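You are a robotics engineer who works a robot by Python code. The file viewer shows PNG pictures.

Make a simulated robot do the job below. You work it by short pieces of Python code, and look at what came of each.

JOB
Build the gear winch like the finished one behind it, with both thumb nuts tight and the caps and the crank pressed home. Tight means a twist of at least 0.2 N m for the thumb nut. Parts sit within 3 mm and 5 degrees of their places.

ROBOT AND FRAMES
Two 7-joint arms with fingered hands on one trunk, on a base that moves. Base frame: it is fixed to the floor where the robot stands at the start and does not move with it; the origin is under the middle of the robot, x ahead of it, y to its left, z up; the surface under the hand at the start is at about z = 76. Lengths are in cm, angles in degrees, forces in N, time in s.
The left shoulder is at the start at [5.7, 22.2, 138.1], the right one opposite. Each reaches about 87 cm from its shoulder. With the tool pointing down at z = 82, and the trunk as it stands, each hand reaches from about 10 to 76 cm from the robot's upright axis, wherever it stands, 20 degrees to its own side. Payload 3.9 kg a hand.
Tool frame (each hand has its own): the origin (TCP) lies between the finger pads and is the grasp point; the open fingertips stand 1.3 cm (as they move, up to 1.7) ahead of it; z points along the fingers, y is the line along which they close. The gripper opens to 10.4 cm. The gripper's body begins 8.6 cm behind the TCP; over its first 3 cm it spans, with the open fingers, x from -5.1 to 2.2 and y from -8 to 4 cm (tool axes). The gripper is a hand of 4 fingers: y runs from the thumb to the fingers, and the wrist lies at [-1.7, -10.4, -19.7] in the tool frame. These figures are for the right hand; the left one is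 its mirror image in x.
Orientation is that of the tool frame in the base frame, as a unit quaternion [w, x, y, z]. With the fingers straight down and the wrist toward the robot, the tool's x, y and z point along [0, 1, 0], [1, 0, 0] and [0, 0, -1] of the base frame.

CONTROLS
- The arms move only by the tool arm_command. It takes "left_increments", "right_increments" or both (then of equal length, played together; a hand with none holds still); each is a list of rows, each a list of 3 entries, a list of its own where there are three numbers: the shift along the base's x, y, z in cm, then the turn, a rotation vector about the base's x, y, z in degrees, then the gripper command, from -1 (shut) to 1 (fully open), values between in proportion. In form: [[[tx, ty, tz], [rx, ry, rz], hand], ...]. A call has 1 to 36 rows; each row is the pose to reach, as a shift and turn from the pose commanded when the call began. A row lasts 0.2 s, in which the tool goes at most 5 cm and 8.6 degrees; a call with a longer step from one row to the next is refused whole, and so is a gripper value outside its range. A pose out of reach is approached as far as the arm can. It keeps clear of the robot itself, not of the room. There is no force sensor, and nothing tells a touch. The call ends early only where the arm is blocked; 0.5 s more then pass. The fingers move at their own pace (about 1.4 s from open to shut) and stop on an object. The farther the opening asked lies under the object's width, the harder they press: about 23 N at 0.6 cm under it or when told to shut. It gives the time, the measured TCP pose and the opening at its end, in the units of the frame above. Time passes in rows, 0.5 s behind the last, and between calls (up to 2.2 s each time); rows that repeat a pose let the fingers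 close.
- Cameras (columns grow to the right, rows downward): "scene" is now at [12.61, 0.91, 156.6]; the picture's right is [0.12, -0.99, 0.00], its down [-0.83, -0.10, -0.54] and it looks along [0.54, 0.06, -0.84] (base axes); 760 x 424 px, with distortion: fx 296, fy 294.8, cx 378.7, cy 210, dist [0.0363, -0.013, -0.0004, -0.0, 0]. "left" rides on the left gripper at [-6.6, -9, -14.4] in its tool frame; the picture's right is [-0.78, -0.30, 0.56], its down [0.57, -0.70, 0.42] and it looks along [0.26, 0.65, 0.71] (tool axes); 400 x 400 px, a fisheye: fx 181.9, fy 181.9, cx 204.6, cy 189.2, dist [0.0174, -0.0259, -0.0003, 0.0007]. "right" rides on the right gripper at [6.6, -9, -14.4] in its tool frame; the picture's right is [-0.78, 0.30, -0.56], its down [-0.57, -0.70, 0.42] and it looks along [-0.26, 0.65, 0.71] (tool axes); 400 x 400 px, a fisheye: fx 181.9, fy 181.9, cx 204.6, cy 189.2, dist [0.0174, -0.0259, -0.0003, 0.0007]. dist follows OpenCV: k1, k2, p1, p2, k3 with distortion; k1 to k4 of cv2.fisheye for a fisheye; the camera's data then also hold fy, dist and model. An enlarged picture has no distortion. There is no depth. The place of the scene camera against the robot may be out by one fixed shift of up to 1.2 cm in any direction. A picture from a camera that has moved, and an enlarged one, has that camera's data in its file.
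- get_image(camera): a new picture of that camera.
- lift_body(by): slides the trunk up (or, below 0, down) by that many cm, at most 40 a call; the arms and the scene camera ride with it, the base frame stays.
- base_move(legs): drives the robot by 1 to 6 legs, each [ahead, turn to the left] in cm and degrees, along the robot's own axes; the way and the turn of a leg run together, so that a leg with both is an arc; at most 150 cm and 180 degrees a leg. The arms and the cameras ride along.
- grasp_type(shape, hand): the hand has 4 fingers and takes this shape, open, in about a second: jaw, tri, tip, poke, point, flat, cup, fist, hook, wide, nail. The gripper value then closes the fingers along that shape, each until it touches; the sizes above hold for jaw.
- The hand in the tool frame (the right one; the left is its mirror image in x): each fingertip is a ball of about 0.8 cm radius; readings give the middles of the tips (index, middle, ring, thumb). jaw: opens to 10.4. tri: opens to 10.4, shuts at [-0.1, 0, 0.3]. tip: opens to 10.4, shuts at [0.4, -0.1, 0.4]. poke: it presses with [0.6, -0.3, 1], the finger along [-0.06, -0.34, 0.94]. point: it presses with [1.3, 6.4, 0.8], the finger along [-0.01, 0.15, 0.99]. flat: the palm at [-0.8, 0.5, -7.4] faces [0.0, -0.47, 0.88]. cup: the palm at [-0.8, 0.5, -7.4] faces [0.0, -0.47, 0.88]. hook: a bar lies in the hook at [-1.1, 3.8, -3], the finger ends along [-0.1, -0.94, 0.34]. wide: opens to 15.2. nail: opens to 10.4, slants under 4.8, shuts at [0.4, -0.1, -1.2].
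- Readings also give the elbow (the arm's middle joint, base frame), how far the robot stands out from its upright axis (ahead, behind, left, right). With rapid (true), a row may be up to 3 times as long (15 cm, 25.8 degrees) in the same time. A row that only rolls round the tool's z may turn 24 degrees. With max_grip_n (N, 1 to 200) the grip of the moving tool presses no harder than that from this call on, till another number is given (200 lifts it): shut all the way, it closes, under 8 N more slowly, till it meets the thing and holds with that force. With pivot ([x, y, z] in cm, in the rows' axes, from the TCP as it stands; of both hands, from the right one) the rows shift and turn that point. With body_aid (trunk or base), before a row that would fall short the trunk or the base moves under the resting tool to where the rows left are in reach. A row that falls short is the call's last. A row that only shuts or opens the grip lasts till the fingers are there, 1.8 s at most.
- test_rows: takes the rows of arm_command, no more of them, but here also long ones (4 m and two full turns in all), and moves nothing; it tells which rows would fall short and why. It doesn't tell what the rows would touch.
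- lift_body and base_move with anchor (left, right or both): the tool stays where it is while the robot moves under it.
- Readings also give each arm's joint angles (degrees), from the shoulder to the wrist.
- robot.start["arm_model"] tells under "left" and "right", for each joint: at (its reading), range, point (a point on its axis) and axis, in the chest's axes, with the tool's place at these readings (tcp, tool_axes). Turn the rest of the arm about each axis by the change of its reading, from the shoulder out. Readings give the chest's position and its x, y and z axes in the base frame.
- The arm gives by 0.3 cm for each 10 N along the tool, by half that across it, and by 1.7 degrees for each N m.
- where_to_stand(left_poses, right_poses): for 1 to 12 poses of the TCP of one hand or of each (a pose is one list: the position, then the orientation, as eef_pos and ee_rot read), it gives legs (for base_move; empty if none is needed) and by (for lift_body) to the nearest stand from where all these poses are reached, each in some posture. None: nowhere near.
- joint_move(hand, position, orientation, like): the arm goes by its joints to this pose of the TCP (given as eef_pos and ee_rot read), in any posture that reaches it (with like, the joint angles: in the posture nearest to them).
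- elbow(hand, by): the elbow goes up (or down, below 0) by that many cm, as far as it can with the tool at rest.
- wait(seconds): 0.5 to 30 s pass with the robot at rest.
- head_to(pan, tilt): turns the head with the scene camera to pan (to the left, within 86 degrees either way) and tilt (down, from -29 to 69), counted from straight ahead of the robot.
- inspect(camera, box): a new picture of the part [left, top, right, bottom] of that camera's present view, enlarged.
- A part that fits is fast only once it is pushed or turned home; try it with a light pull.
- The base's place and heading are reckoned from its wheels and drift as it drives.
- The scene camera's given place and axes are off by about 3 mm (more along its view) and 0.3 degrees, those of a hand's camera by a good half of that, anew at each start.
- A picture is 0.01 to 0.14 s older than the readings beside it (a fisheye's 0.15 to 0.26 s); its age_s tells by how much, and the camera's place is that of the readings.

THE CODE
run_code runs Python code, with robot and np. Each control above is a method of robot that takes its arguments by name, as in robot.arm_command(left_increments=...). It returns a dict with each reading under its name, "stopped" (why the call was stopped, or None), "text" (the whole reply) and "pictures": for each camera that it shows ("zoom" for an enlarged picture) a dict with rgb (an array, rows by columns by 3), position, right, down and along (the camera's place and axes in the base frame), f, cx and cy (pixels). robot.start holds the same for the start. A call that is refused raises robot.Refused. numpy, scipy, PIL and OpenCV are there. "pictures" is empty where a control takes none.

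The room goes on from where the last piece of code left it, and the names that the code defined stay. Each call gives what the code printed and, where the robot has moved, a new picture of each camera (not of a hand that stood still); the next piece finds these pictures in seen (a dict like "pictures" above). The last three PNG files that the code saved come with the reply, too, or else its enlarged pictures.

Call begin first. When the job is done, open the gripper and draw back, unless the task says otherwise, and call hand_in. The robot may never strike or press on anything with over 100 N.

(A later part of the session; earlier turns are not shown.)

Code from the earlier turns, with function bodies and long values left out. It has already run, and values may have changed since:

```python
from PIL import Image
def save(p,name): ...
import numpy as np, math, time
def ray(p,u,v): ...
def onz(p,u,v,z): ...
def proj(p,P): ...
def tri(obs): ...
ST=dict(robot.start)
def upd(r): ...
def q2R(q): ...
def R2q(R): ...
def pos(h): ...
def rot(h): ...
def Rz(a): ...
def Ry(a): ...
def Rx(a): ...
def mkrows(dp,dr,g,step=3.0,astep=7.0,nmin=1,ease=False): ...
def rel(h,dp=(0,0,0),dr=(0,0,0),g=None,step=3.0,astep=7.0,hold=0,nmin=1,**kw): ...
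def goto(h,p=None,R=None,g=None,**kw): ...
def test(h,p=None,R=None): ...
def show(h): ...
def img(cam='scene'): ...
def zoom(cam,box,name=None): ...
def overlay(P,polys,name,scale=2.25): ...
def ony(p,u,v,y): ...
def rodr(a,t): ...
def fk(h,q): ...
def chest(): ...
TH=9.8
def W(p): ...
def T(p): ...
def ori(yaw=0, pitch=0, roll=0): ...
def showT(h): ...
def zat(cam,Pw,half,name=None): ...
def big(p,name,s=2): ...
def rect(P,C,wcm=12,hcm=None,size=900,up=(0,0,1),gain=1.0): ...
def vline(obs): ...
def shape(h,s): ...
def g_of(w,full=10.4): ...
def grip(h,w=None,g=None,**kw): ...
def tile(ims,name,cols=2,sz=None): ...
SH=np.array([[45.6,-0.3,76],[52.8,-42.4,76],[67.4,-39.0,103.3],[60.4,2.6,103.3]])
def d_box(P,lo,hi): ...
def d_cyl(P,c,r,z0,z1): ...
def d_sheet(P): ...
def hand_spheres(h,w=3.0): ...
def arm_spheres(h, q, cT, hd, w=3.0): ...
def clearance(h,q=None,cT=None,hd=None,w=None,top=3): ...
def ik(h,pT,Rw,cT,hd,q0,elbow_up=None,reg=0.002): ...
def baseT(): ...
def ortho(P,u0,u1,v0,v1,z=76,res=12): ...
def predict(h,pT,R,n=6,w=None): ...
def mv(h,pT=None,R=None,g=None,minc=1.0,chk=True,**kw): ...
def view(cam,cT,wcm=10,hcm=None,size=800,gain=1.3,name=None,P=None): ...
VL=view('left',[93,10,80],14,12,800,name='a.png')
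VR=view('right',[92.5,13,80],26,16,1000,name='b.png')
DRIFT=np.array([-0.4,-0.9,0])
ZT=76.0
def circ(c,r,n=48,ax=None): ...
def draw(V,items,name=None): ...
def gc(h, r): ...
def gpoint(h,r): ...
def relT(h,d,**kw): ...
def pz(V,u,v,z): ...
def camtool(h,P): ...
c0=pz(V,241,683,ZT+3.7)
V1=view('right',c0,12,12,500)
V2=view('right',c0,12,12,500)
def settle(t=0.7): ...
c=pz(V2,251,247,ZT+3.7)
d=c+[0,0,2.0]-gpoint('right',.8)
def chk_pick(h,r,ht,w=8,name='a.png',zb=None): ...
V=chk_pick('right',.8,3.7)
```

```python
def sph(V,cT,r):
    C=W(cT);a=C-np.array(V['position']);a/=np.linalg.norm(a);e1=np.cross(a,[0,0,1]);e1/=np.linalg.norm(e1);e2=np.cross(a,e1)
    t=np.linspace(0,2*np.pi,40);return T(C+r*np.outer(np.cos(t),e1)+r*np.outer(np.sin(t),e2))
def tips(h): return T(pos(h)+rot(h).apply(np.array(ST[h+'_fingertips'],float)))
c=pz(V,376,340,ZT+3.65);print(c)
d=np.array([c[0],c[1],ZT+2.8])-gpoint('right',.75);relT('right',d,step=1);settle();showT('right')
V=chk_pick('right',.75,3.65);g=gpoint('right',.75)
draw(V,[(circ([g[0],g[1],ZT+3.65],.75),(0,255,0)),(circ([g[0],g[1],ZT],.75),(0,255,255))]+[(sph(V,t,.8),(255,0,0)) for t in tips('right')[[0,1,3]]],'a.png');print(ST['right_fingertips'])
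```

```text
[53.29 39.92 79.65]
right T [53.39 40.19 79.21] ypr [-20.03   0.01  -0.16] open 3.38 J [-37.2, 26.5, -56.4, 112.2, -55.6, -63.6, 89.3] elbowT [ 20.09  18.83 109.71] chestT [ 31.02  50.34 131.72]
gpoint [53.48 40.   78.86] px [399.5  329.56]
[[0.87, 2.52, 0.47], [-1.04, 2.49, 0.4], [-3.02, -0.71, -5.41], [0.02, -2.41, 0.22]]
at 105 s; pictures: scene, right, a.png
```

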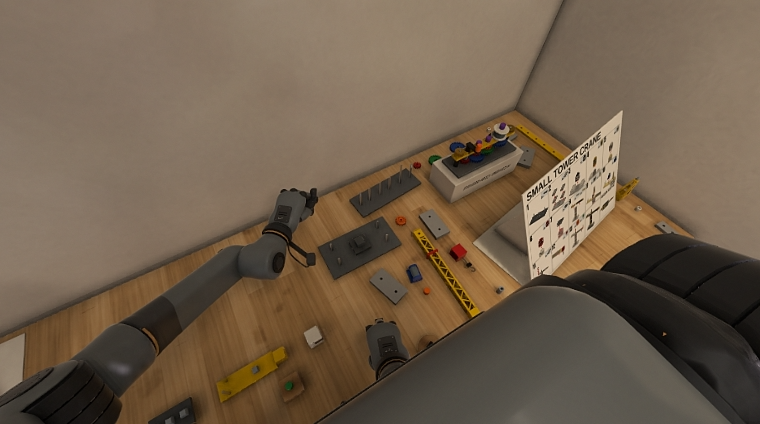

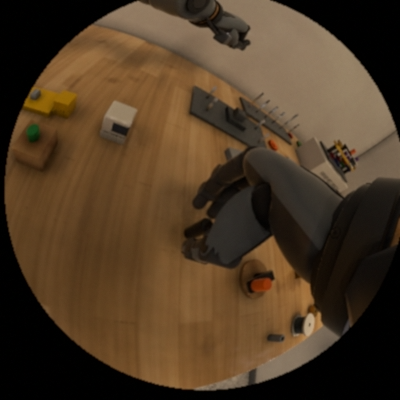

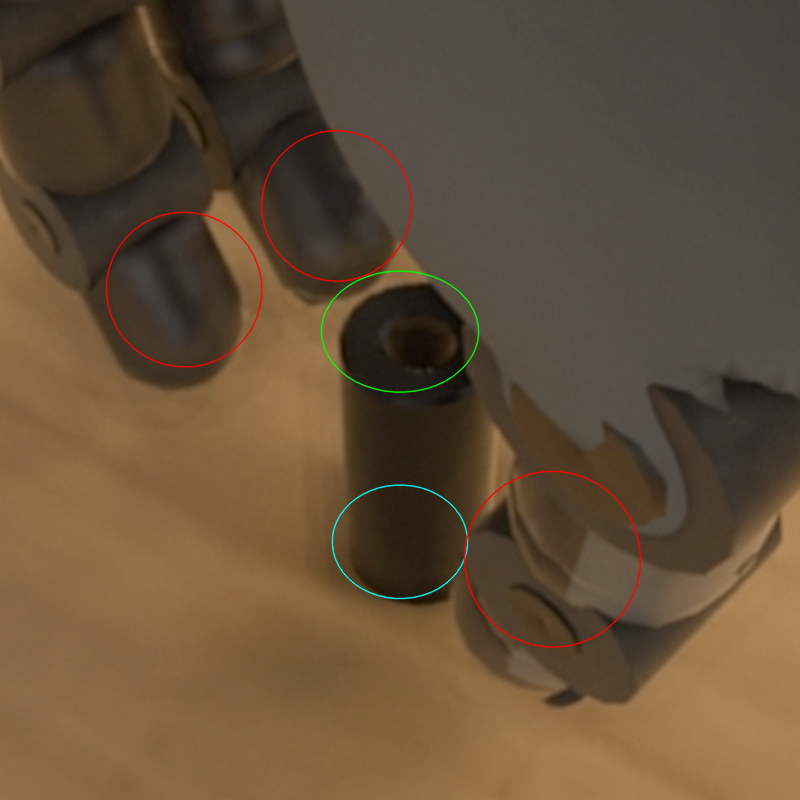

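```python
c=pz(V,420,343,ZT+3.65);print(c)
# camera correction from the fingertips' place in the picture (tool frame)
dW=0.15*np.array(V['right'])-0.18*np.array(V['down']);CC={'right':rot('right').inv().apply(dW),'left':np.zeros(3)};print(CC)
_img0=img
def fixcam(cam,P):
    if cam in CC:
        P=dict(P);P['position']=np.array(P['position'])+rot(cam).apply(CC[cam])
    return P
def img(cam='scene'): return fixcam(cam,robot.get_image(camera=cam)['pictures'][cam])
def zoom(cam,box,name=None):
    p=fixcam(cam,robot.inspect(camera=cam,box=[int(b) for b in box])['pictures']['zoom'])
    if name: save(p,name)
    return p
V=fixcam('right',V);c=pz(V,420,343,ZT+3.65);d=c-gpoint('right',.75);d[2]=0;print(d)
relT('right',d,nmin=2);settle();showT('right')
V=chk_pick('right',.75,3.65)
```

```text
[53.23 40.03 79.65]
{'right': array([-0.21,  0.03, -0.11]), 'left': array([0., 0., 0.])}
[-0.25 -0.25  0.  ]
right T [53.07 40.06 79.15] ypr [-20.03   0.01  -0.16] open 3.38 J [-37.6, 27.1, -56.3, 112.4, -55.8, -63.3, 89.7] elbowT [ 19.77  18.59 110.08] chestT [ 31.02  50.33 131.72]
gpoint [53.16 39.87 78.8 ] px [399.5  330.83]
at 107 s; pictures: scene, right, a.png
```

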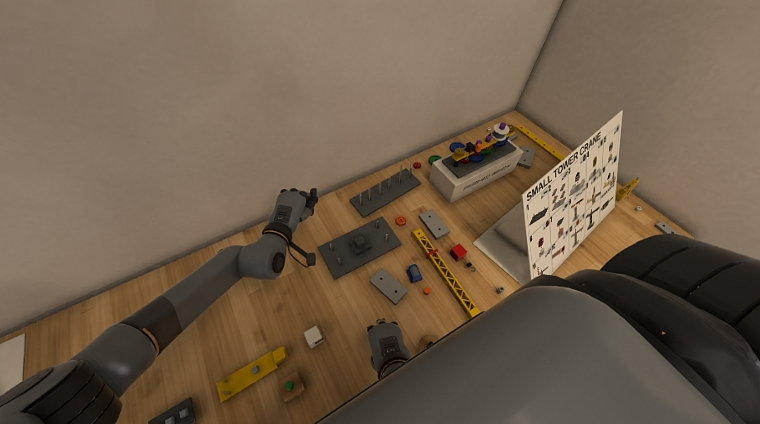

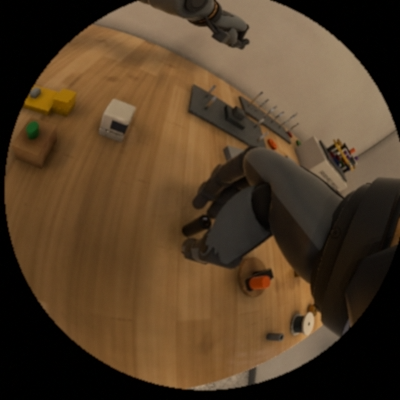

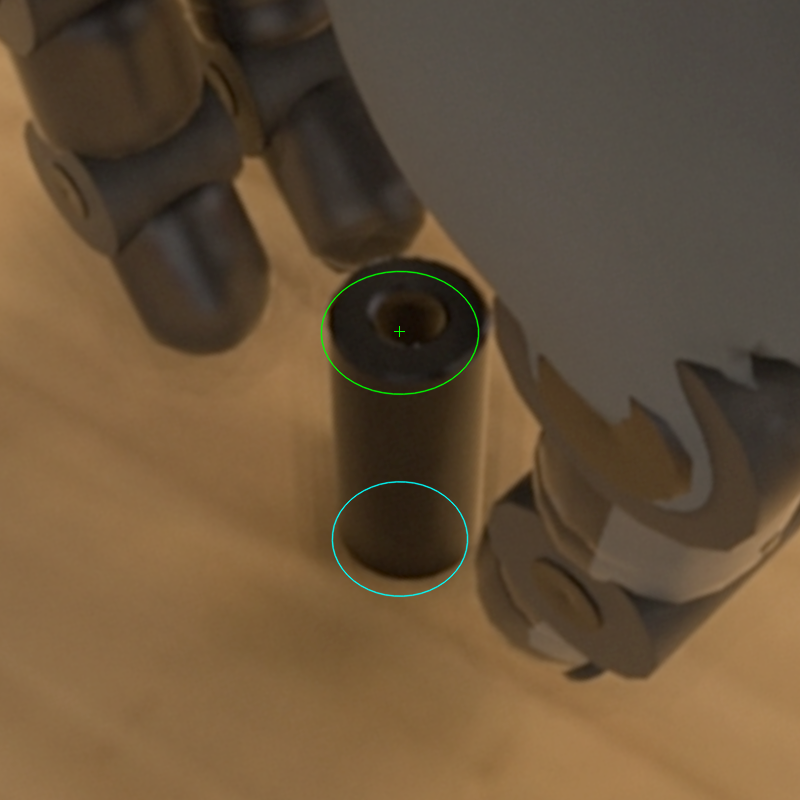

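```python
c=pz(V,409,318,ZT+3.65);d=c-gpoint('right',.75);d[2]=0;print(d)
relT('right',d*.7,nmin=2)
grip('right',2.2);grip('right',g=-1,max_grip_n=6);settle();showT('right');print(ST['right_fingertips'])
V=chk_pick('right',.75,3.65)
```

```text
[ 0.01 -0.18  0.  ]
right T [53.09 39.72 79.16] ypr [-20.03   0.01  -0.16] open 0.91 J [-37.7, 27.3, -56.1, 112.6, -55.7, -63.2, 89.6] elbowT [ 20.36  18.62 109.98] chestT [ 31.02  50.34 131.72]
[[0.78, 1.25, 0.3], [-1.05, 1.0, 0.4], [-3.0, -0.42, -6.27], [-0.04, -1.29, 0.2]]
gpoint [53.18 39.53 78.81] px [399.5  331.12]
at 111 s; pictures: scene, right, a.png
```

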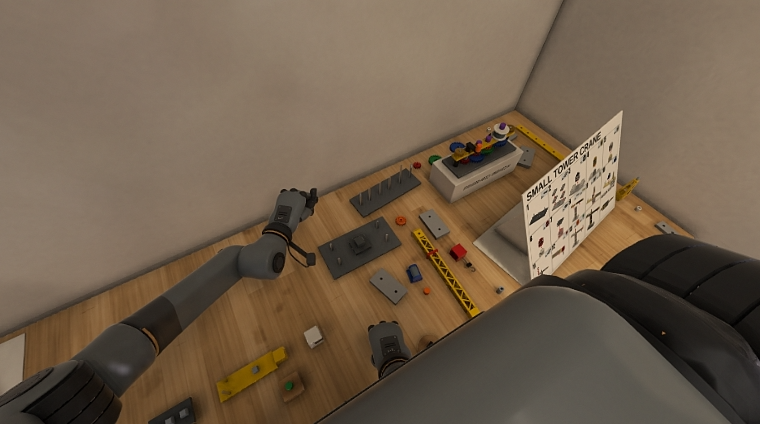

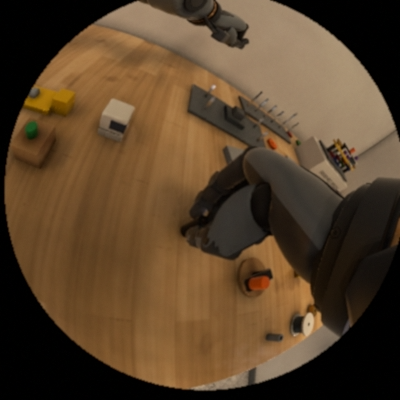

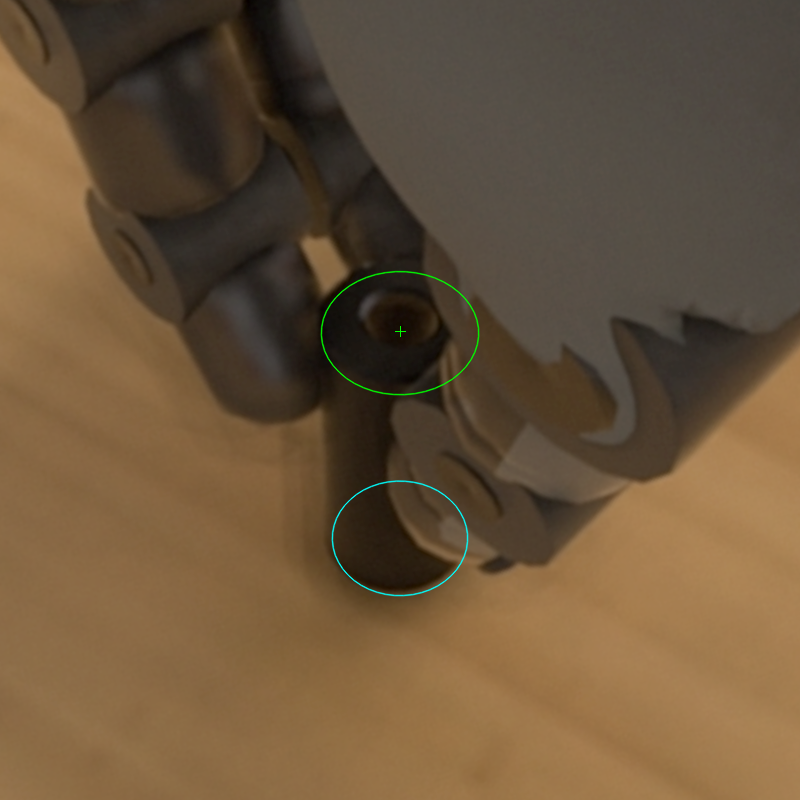

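```python
ZP=76.85
PIN=np.array([[91.5,23.5,82.95],[91.77,20.3,82.45],[92.1,16.37,82.45],[92.42,12.76,82.45],[92.78,8.56,85.4],[93.14,4.3,82.95]])
relT('right',[0,0,2],step=.8);relT('right',[0,0,9],step=3)
mv('right',[80,24,91],ori(0));mv('right',PIN[0]+[-.15,.15,6.5],ori(0));settle()
d=PIN[0]+[0,0,.7+2.8]-gpoint('right',.75);relT('right',d,step=1);settle();showT('right')
def two(cT,w=7,name='a.png',size=600):
    global VL,VR
    VL=view('left',cT,w,w*1.25,size);VR=view('right',cT,w,w*1.25,size);tile([VL,VR],name)
    print('cams',T(VL['position']),T(VR['position']))
two(PIN[0]+[0,0,.5])
```

```text
right T [91.29 23.34 86.85] ypr [0.02 0.5  0.12] open 0.97 J [13.0, 35.0, -28.6, 91.9, 17.0, -54.2, 34.5] elbowT [ 47.12  12.61 108.33] chestT [ 31.18  50.24 131.82]
cams [76.58 44.02 90.45] [ 82.25  29.65 101.22]
at 119 s; pictures: scene, right, a.png
```

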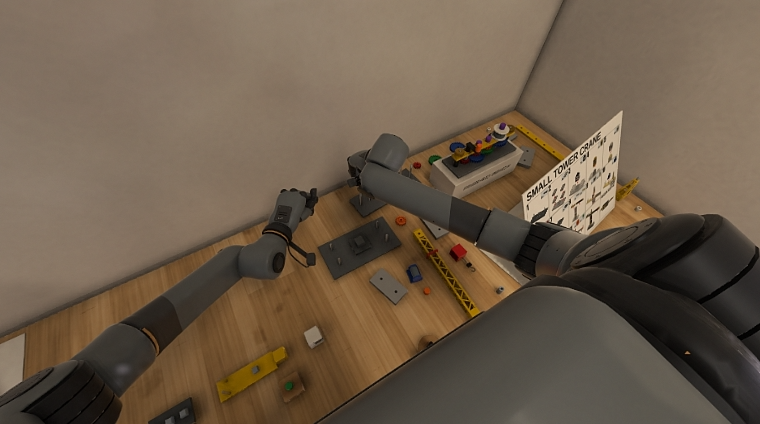

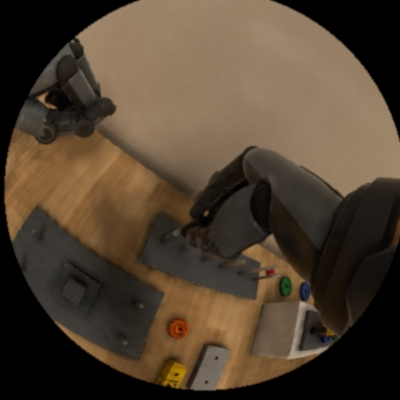

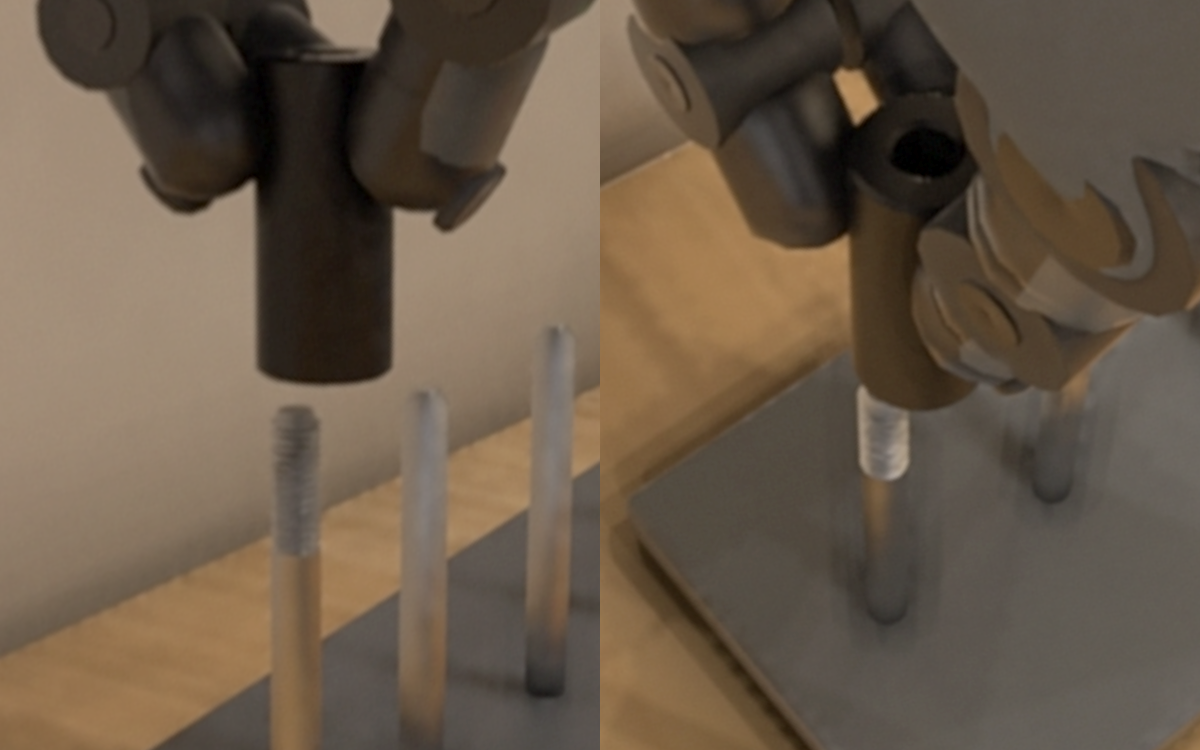

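```python
def t2(a,b):
    X,e=tri([(VL,*a),(VR,b[0]-VL['rgb'].shape[1],b[1])]);return T(X),e[0]
part,e1=t2((325,368),(917,357));top,e3=t2((324,50),(922,150));pin,e2=t2((297,549),(884,460));print(part,e1,top,e3,pin,e2)
print('pin top z',pz(VL,296,410,82.9))
d=pin-part;d[2]=0;print(d)
relT('right',d,nmin=2);settle();showT('right');two(PIN[0]+[0,0,.5])
```

```text
[91.48 23.17 83.48] 0.09 [91.53 23.12 87.21] 0.08 [91.57 23.6  81.33] 0.09
pin top z [91.77 23.2  82.9 ]
[0.09 0.43 0.  ]
right T [91.48 23.77 86.67] ypr [0.02 0.5  0.12] open 0.97 J [13.4, 34.4, -28.9, 91.6, 16.3, -54.4, 34.8] elbowT [ 47.07  12.86 108.46] chestT [ 31.18  50.24 131.82]
cams [76.58 44.03 90.45] [ 82.43  30.2  101.09]
at 120 s; pictures: scene, right, a.png
```

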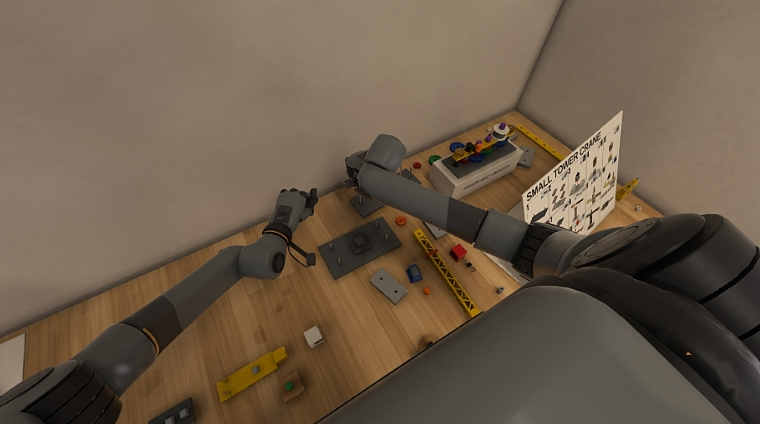

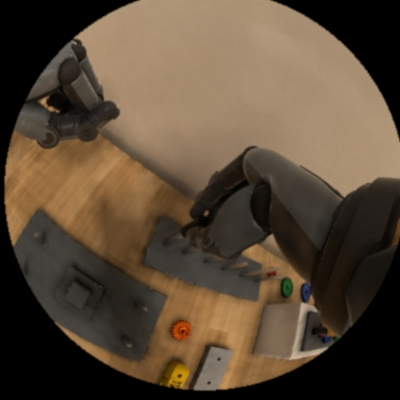

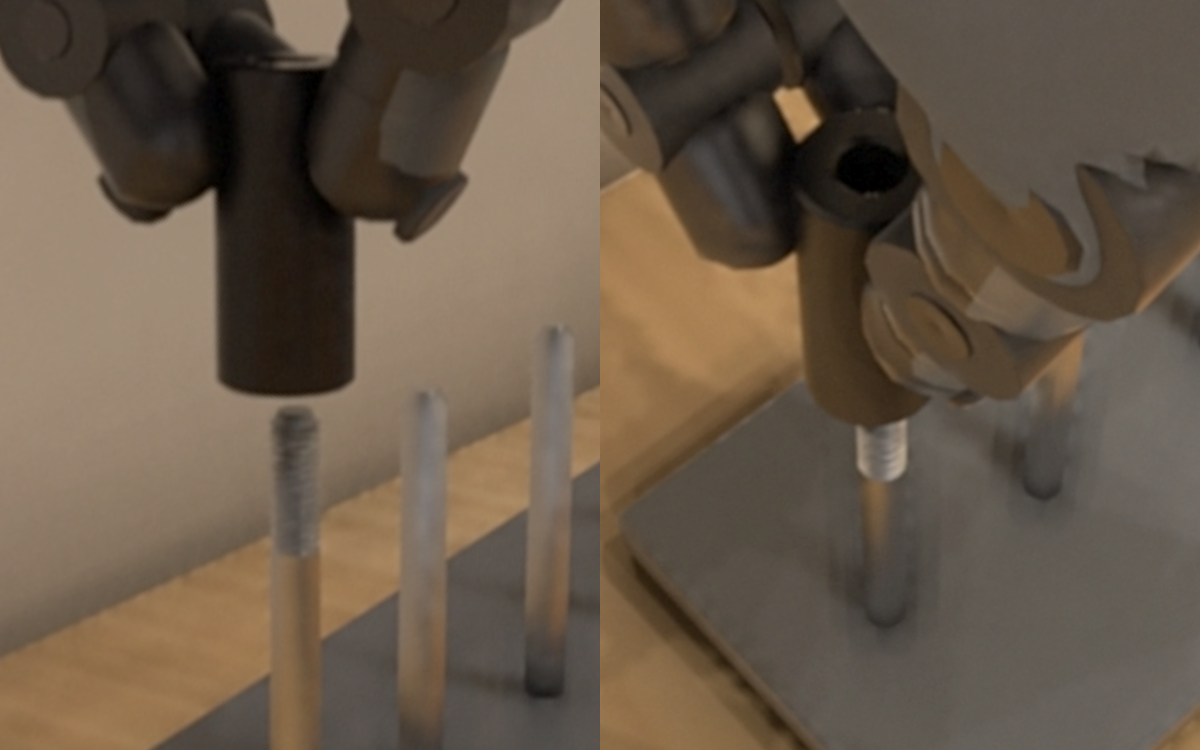

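```python
part,e1=t2((286.5,379),(867,373));pin,e2=t2((297,549),(882,460));print(part,e1,pin,e2)
d=pin-part;d[2]=0;print(d)
p0=T(pos('right'));relT('right',d*.8,nmin=2);settle();print('moved',T(pos('right'))-p0);two(PIN[0]+[0,0,.5])
```

```text
[91.64 23.75 83.46] 0.11 [91.59 23.59 81.32] 0.1
[-0.04 -0.16  0.  ]
moved [-0.15 -0.06  0.12]
cams [76.58 44.02 90.46] [ 82.42  30.11 101.25]
at 122 s; pictures: scene, a.png
```

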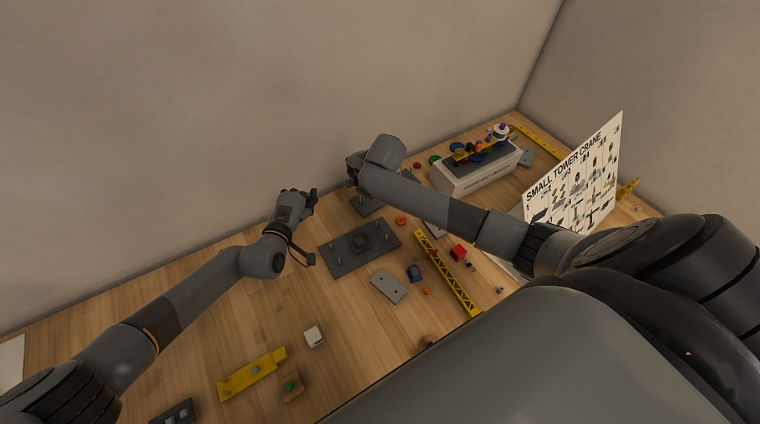

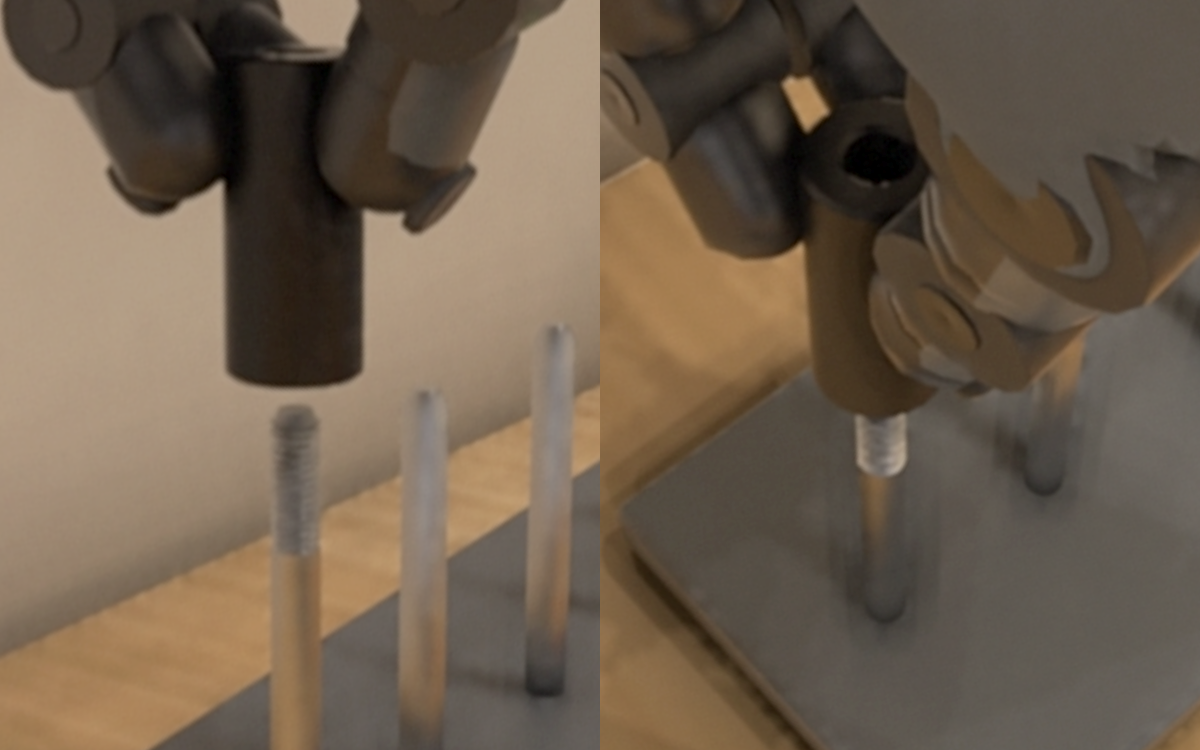

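```python
p0=T(pos('right'));relT('right',[-0.02,-0.04,-1.2],step=.2);settle();print('moved',T(pos('right'))-p0,ST['right_opening']);two(PIN[0]+[0,0,.5])
```

```text
moved [ 0.07 -0.05 -1.29] 0.97
cams [76.58 44.03 90.46] [ 82.26  30.05 100.01]
at 124 s; pictures: scene, right, a.png
```

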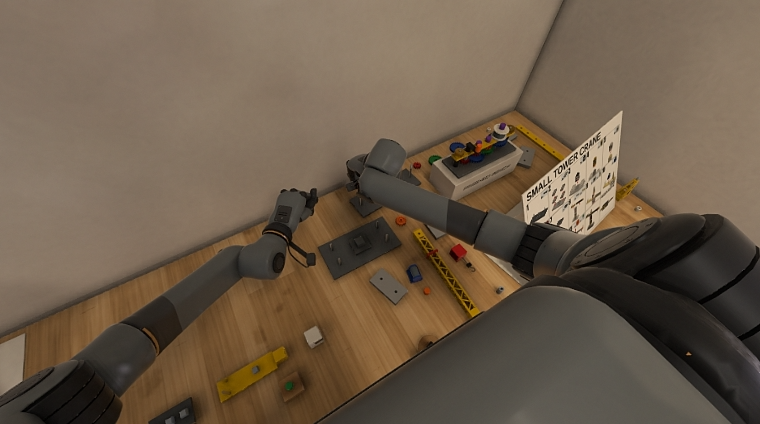

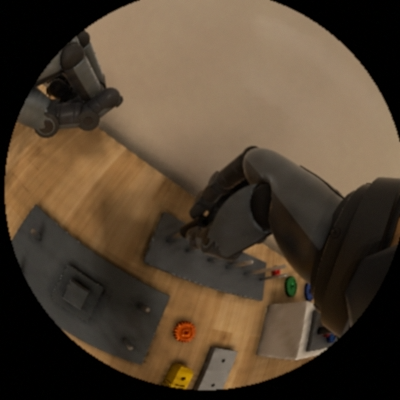

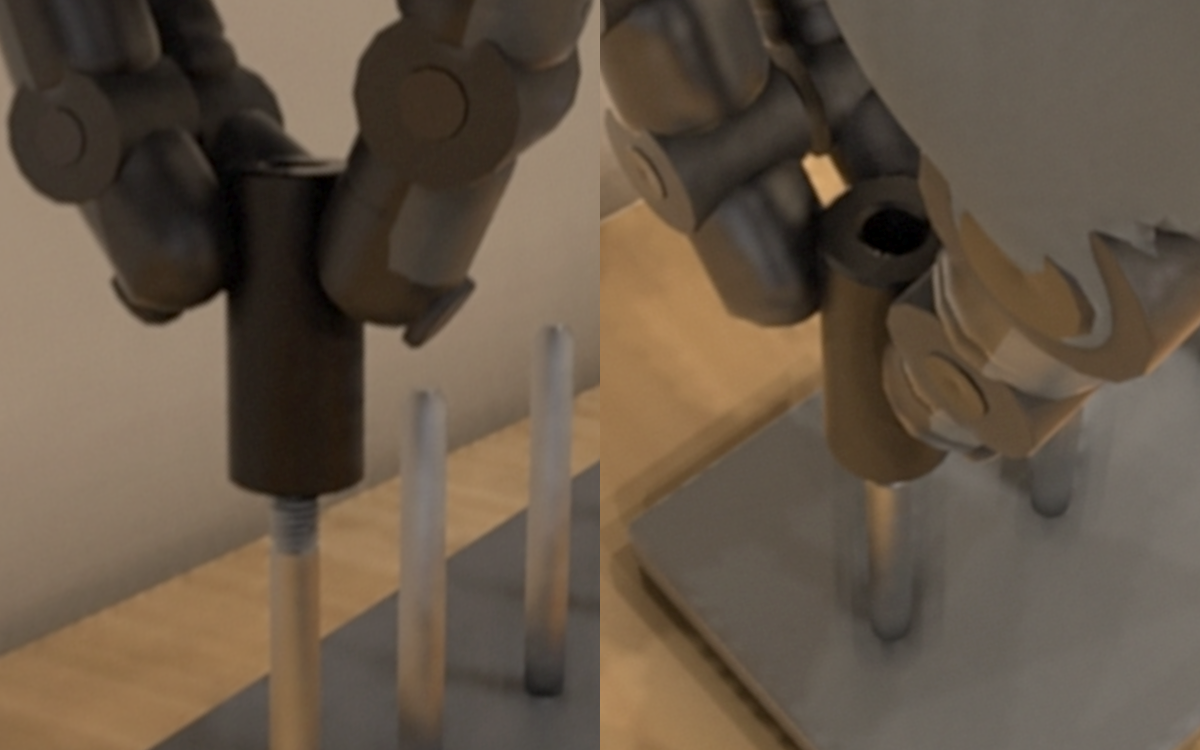

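```python
p0=T(pos('right'));relT('right',[0,0,-4.6],step=.5);print('moved',T(pos('right'))-p0,ST['right_opening'])
grip('right',2.8);settle();VL0=view('left',PIN[0]+[0,0,-1],9,11,600)
relT('right',[0,0,8],step=1.5);settle();VL1=view('left',PIN[0]+[0,0,-1],9,11,600);tile([VL0,VL1],'a.png');showT('right')
```

```text
moved [-0.05  0.08 -4.54] 1.0
right T [91.28 23.65 88.87] ypr [0.02 0.5  0.12] open 2.97 J [13.6, 35.9, -28.0, 94.9, 17.8, -57.3, 34.8] elbowT [ 47.12  12.45 109.1 ] chestT [ 31.18  50.24 131.86]
at 131 s; pictures: scene, right, a.png
```

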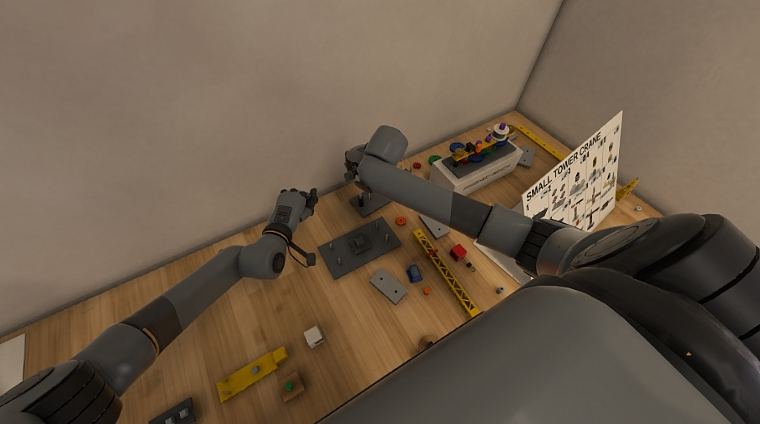

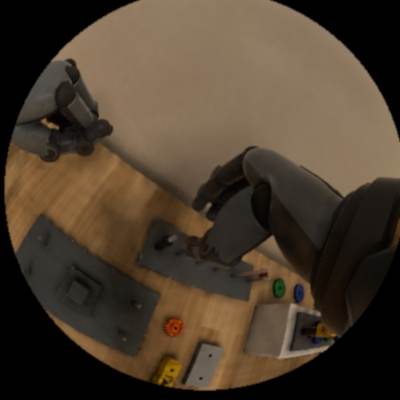

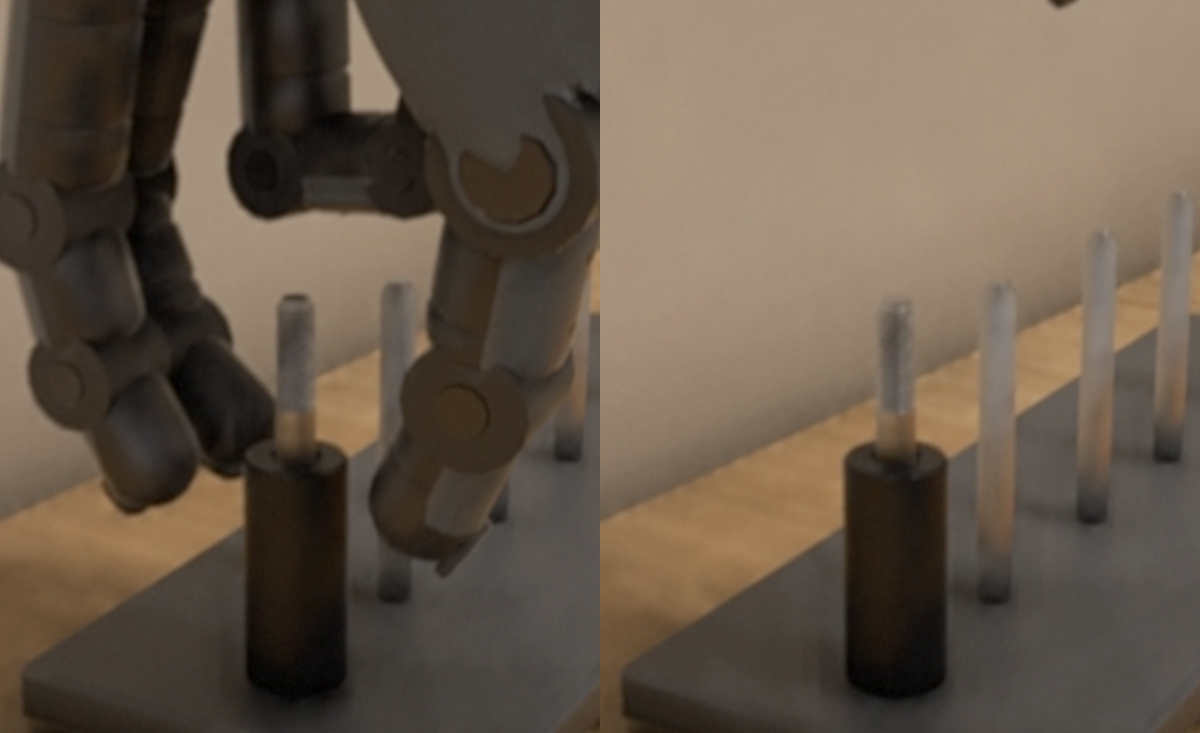

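```python
def scan(h,pT,yaws,w=3,q0=None,cT=None,hd=None,eu=None):
    cT=T(ST['chest position'])-DRIFT if cT is None else np.array(cT,float);hd=ST['robot x, y, heading'][2]-TH if hd is None else hd
    for y in yaws:
        q,e=ik(h,np.array(pT)-DRIFT,ori(y),cT,hd,ST[h+'_joint angles'] if q0 is None else q0,eu);print(y,round(e,2),np.round(q),clearance(h,q,cT,hd,w,2))
scan('right',[50.1,6,78],range(-120,91,20),q0=[-40,40,-46,120,-42,-60,70])
mv('right',[80,24,94],ori(-10));mv('right',[52,17,92],ori(-30));settle();showT('right');print(clearance('right'))
Pa=img('right');big(Pa,'a.png',2.25)
```

```text
-120 0.0 [-36.   8.  -2. 108. -25. -89. 118.] [(1.6, 'sheet', 'hand5'), (1.8, 'stand', 'hand0')]
-100 0.0 [-43.  15.  -7. 111. -26. -77. 110.] [(1.3, 'stand', 'hand0'), (1.6, 'sheet', 'hand7')]
-80 0.0 [-50.  23. -10. 113. -27. -63. 103.] [(1.3, 'stand', 'hand0'), (1.6, 'sheet', 'hand6')]
-60 0.0 [-55.  31. -11. 112. -29. -47.  97.] [(0.9, 'sheet', 'hand9'), (1.3, 'stand', 'hand1')]
-40 0.0 [-58.  37.  -9. 110. -30. -30.  90.] [(0.1, 'sheet', 'hand9'), (1.2, 'stand', 'hand1')]
-20 0.0 [-59.  43.  -7. 107. -29. -14.  79.] [(0.4, 'sheet', 'hand9'), (1.6, 'stand', 'hand1')]
0 0.0 [-59.  51.  -8. 103. -27.   1.  68.] [(1.6, 'sheet', 'hand9'), (2.3, 'stand', 'hand1')]
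20 0.0 [-56.  60. -11.  98. -26.  14.  60.] [(1.2, 'sheet', 'hand15'), (3.1, 'stand', 'hand1')]
40 0.0 [-50.  68. -17.  93. -26.  26.  51.] [(0.9, 'sheet', 'hand15'), (3.5, 'stand', 'hand2')]
60 0.0 [-41.  76. -26.  88. -28.  36.  43.] [(-0.3, 'sheet', 'hand16'), (2.7, 'stand', 'hand2')]
80 0.0 [-29.  81. -37.  84. -34.  45.  36.] [(-1.6, 'sheet', 'hand16'), (2.0, 'stand', 'hand2')]
right T [51.71 16.7  91.94] ypr [-30.42   0.09  -0.07] open 2.98 J [-66.0, 102.4, -21.6, 143.8, -34.1, -61.2, 138.4] elbowT [ 33.3   -0.37 137.76] chestT [ 31.05  50.16 131.67]
[(10.8, 'sheet', 'hand9'), (18.5, 'stand', 'hand1'), (29.1, 'ped', 'hand4')]
at 137 s; pictures: scene, right, a.png
```

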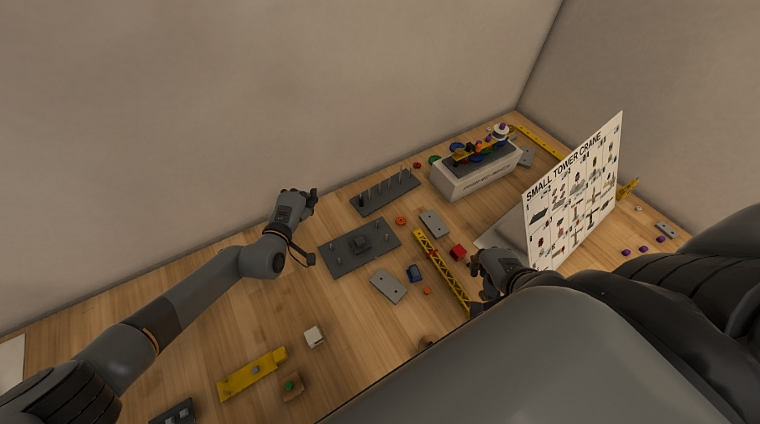

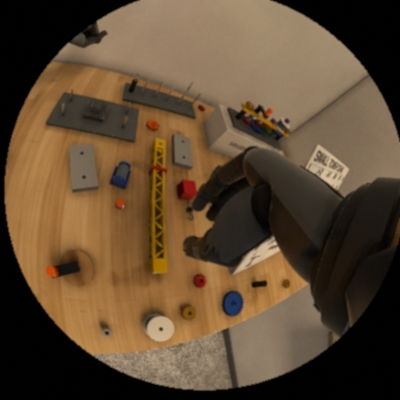

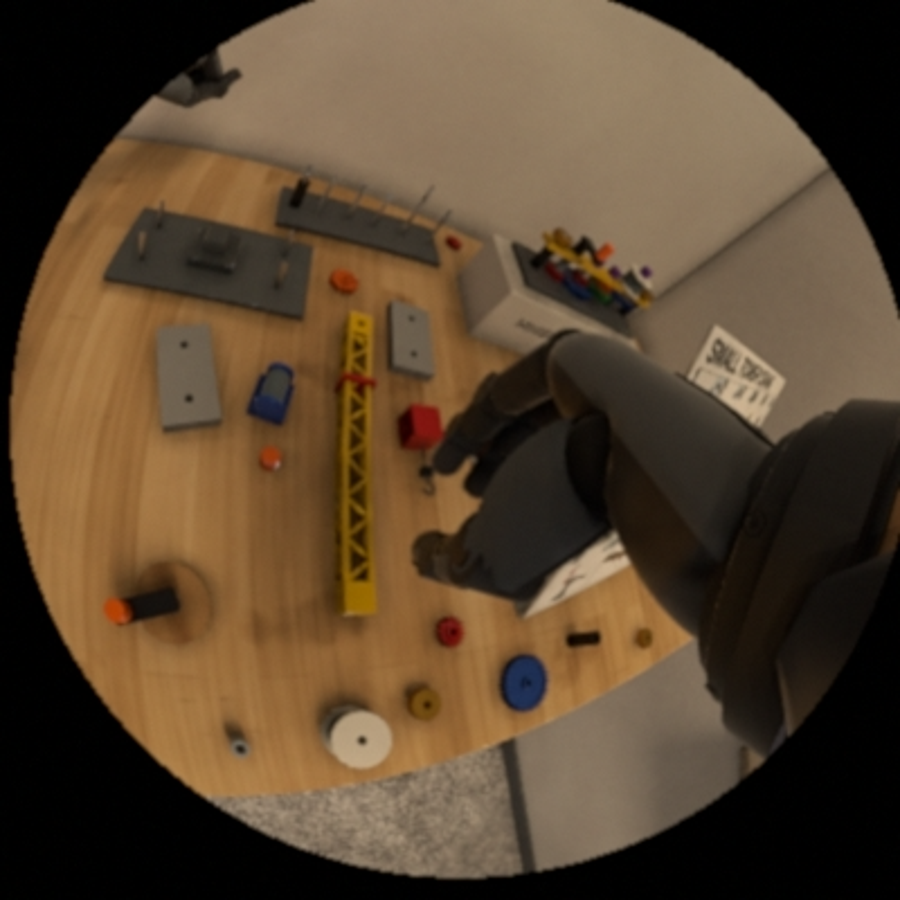

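```python
print(predict('right',[50,9,86],ori(-85)))
mv('right',[50,9,86],ori(-85));settle();showT('right');print(clearance('right'))
V=view('right',[52,3,84],30,30,900)
draw(V,[(np.linspace(SH[0],SH[3],10)+DRIFT,(255,0,0)),(np.linspace(SH[0],SH[1],10)+DRIFT,(255,0,0)),(circ([50.1,6,78.4],.65),(0,255,0))],'a.png')
```

```text
(((4.3, 'sheet', 'hand5'), 0.0), 0.27, array([-50.,  63., -25., 134.,  -9., -84., 137.]))
right T [50.2   9.07 86.  ] ypr [-84.63  -0.24  -0.08] open 2.98 J [-48.0, 69.6, -27.5, 134.7, -6.3, -83.2, 142.0] elbowT [ 23.91   2.79 124.96] chestT [ 31.04  50.17 131.64]
[(4.3, 'sheet', 'hand5'), (9.1, 'stand', 'hand0'), (27.2, 'ped', 'hand5')]
at 139 s; pictures: scene, right, a.png
```

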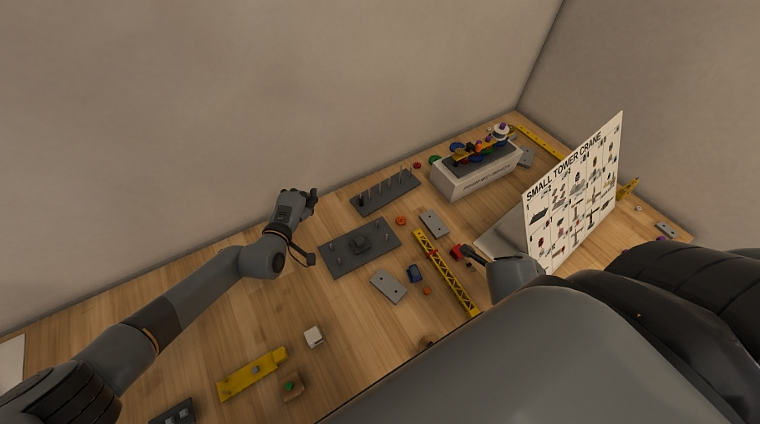

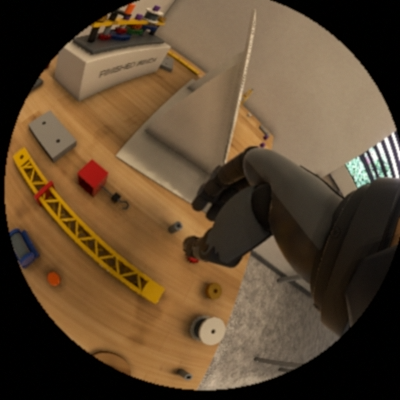

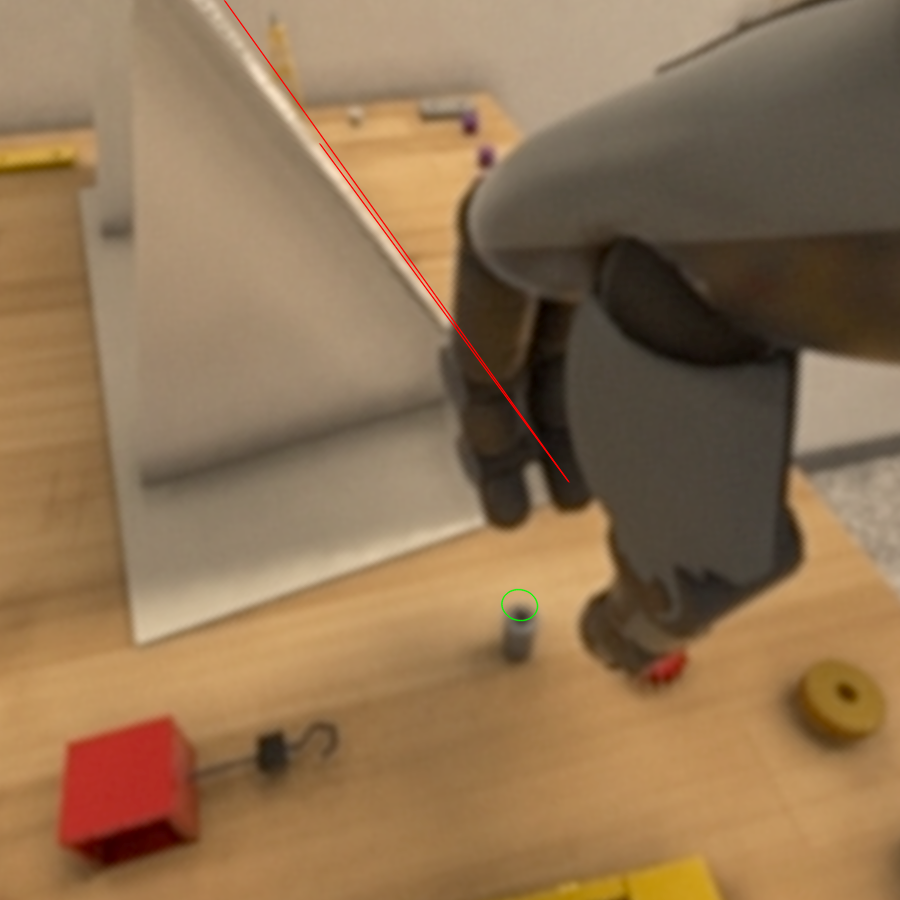

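```python
def to_g(h,cT,r,**kw):
    d=np.array(cT,float)-gpoint(h,r);return relT(h,d,**kw)
c=pz(V,520,613,ZT+2.4);print(c)
to_g('right',c+[0,0,1.8],.65,step=1.2);settle();showT('right');print(clearance('right'))
V=chk_pick('right',.65,2.4,7)
```

```text
[50.18  6.35 78.4 ]
right T [50.23  6.54 80.52] ypr [-84.63  -0.24  -0.08] open 2.98 J [-42.1, 66.2, -32.2, 122.6, -7.3, -76.1, 142.3] elbowT [ 24.56   3.46 122.18] chestT [ 31.05  50.17 131.62]
[(1.9, 'sheet', 'hand6'), (3.1, 'stand', 'hand0'), (26.3, 'ped', 'hand5')]
gpoint [50.09  6.36 80.17] px [399.5  353.39]
at 142 s; pictures: scene, right, a.png
```

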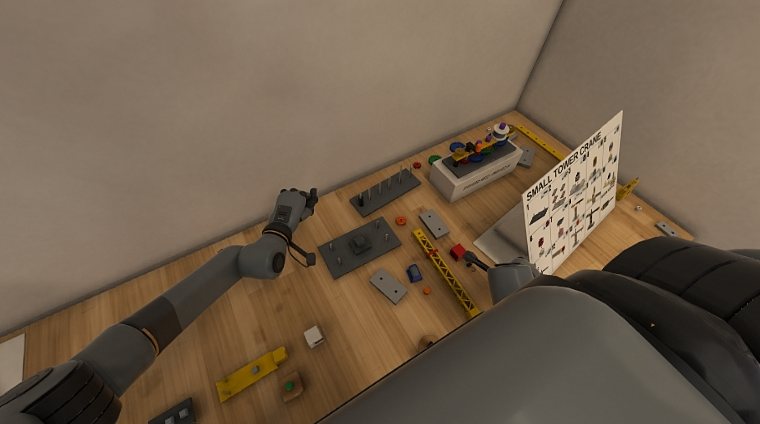

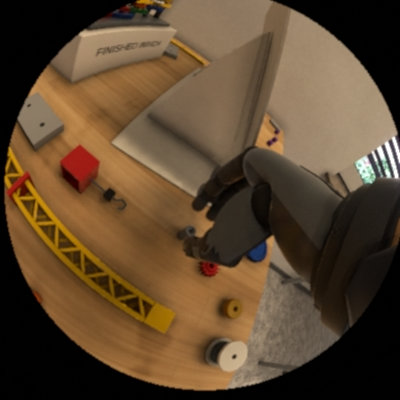

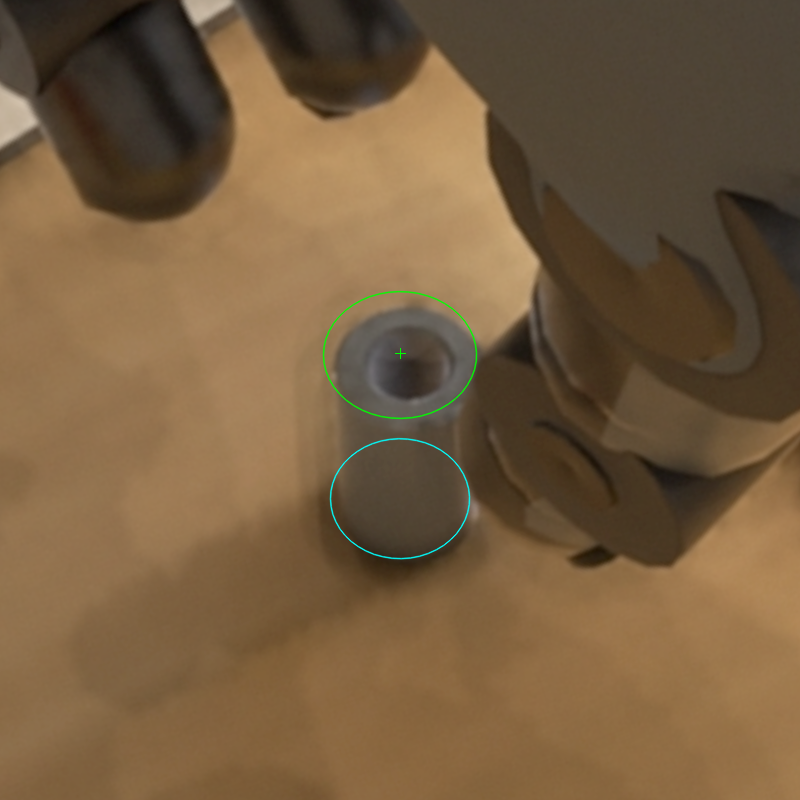

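```python
def take(h,cT,r,zg,ht,F=6,wpre=None,name='a.png',w=7,zb=None):
    tgt=np.array([cT[0],cT[1],zg])
    to_g(h,tgt,r,step=.7);settle()
    d=tgt-gpoint(h,r);print('residual',d)
    if np.linalg.norm(d)>.13: relT(h,d*.7,nmin=2);settle();print('residual',tgt-gpoint(h,r))
    chk_pick(h,r,ht,w,'t0.png',zb)
    if wpre: grip(h,wpre)
    grip(h,g=-1,max_grip_n=F);settle();print('open',ST[h+'_opening'],ST[h+'_fingertips'])
    chk_pick(h,r,ht,w,'t1.png',zb)
    tile([np.array(Image.open(f)) for f in('t0.png','t1.png')],name,2,550)
    import os;os.remove('t0.png');os.remove('t1.png')
c=pz(V,408,366,ZT+2.4);print(c)
take('right',c,.6,ZT+1.7,2.4,6,2.0);print(clearance('right'))
```

```text
[50.1   6.51 78.4 ]
residual [-0.13  0.01 -0.18]
residual [-0.1   0.    0.16]
gpoint [50.2   6.51 77.54] px [399.5  348.02]
open 0.25 [[0.68, 0.56, 0.41], [-1.06, 0.85, 0.39], [-3.01, -0.59, -6.19], [0.02, -1.07, 0.33]]
gpoint [50.2   6.51 77.54] px [399.5  348.02]
[(2.2, 'sheet', 'hand6'), (2.9, 'stand', 'hand3'), (26.3, 'ped', 'hand7')]
at 148 s; pictures: scene, right, a.png
```

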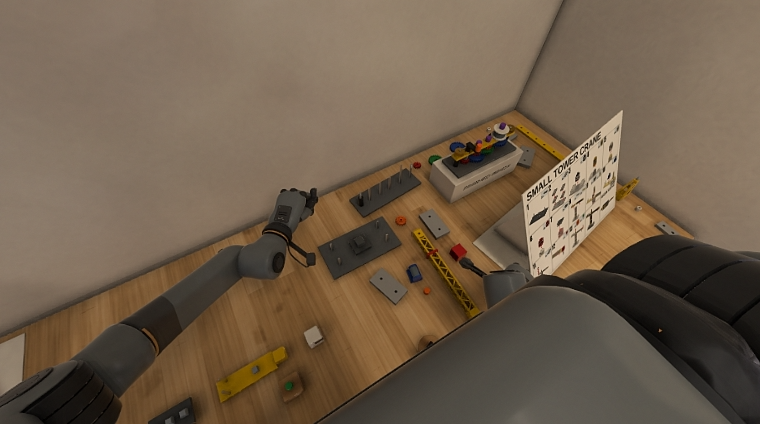

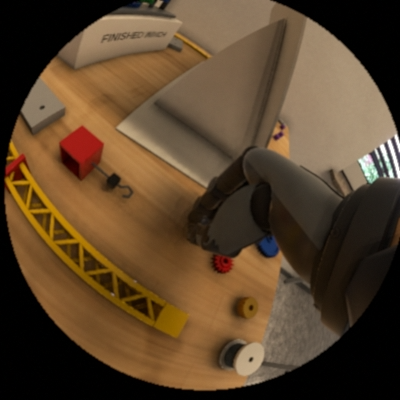

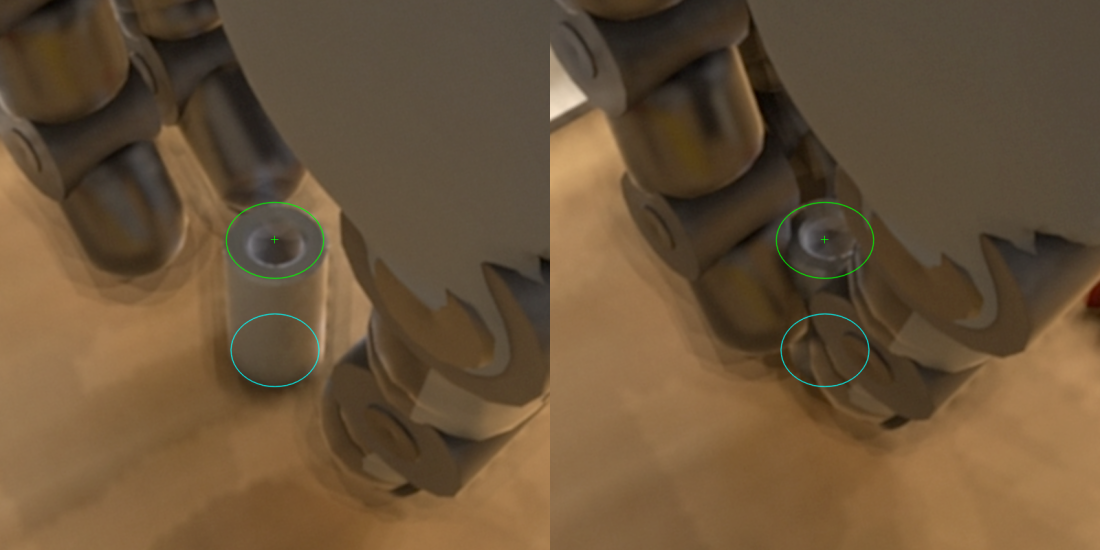

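```python
relT('right',[0,0.5,2],step=.7);relT('right',[0,6,10],step=3)
mv('right',[62,22,94],ori(-40));mv('right',[84,26,92],ori(0));settle();showT('right');print(ST['right_fingertips'])
two(gpoint('right',.6),7)
```

```text
right T [84.13 26.17 91.94] ypr [-0.23  0.1   0.24] open 0.11 J [6.8, 49.3, -34.6, 114.9, 15.9, -61.8, 50.0] elbowT [ 43.32   7.21 112.17] chestT [ 31.17  50.26 131.7 ]
[[0.69, 0.62, 0.42], [-1.11, 0.86, 0.38], [-3.02, -0.48, -6.2], [0.1, -1.1, 0.31]]
cams [76.57 44.02 90.46] [ 75.13  32.44 106.5 ]
at 155 s; pictures: scene, right, a.png
```

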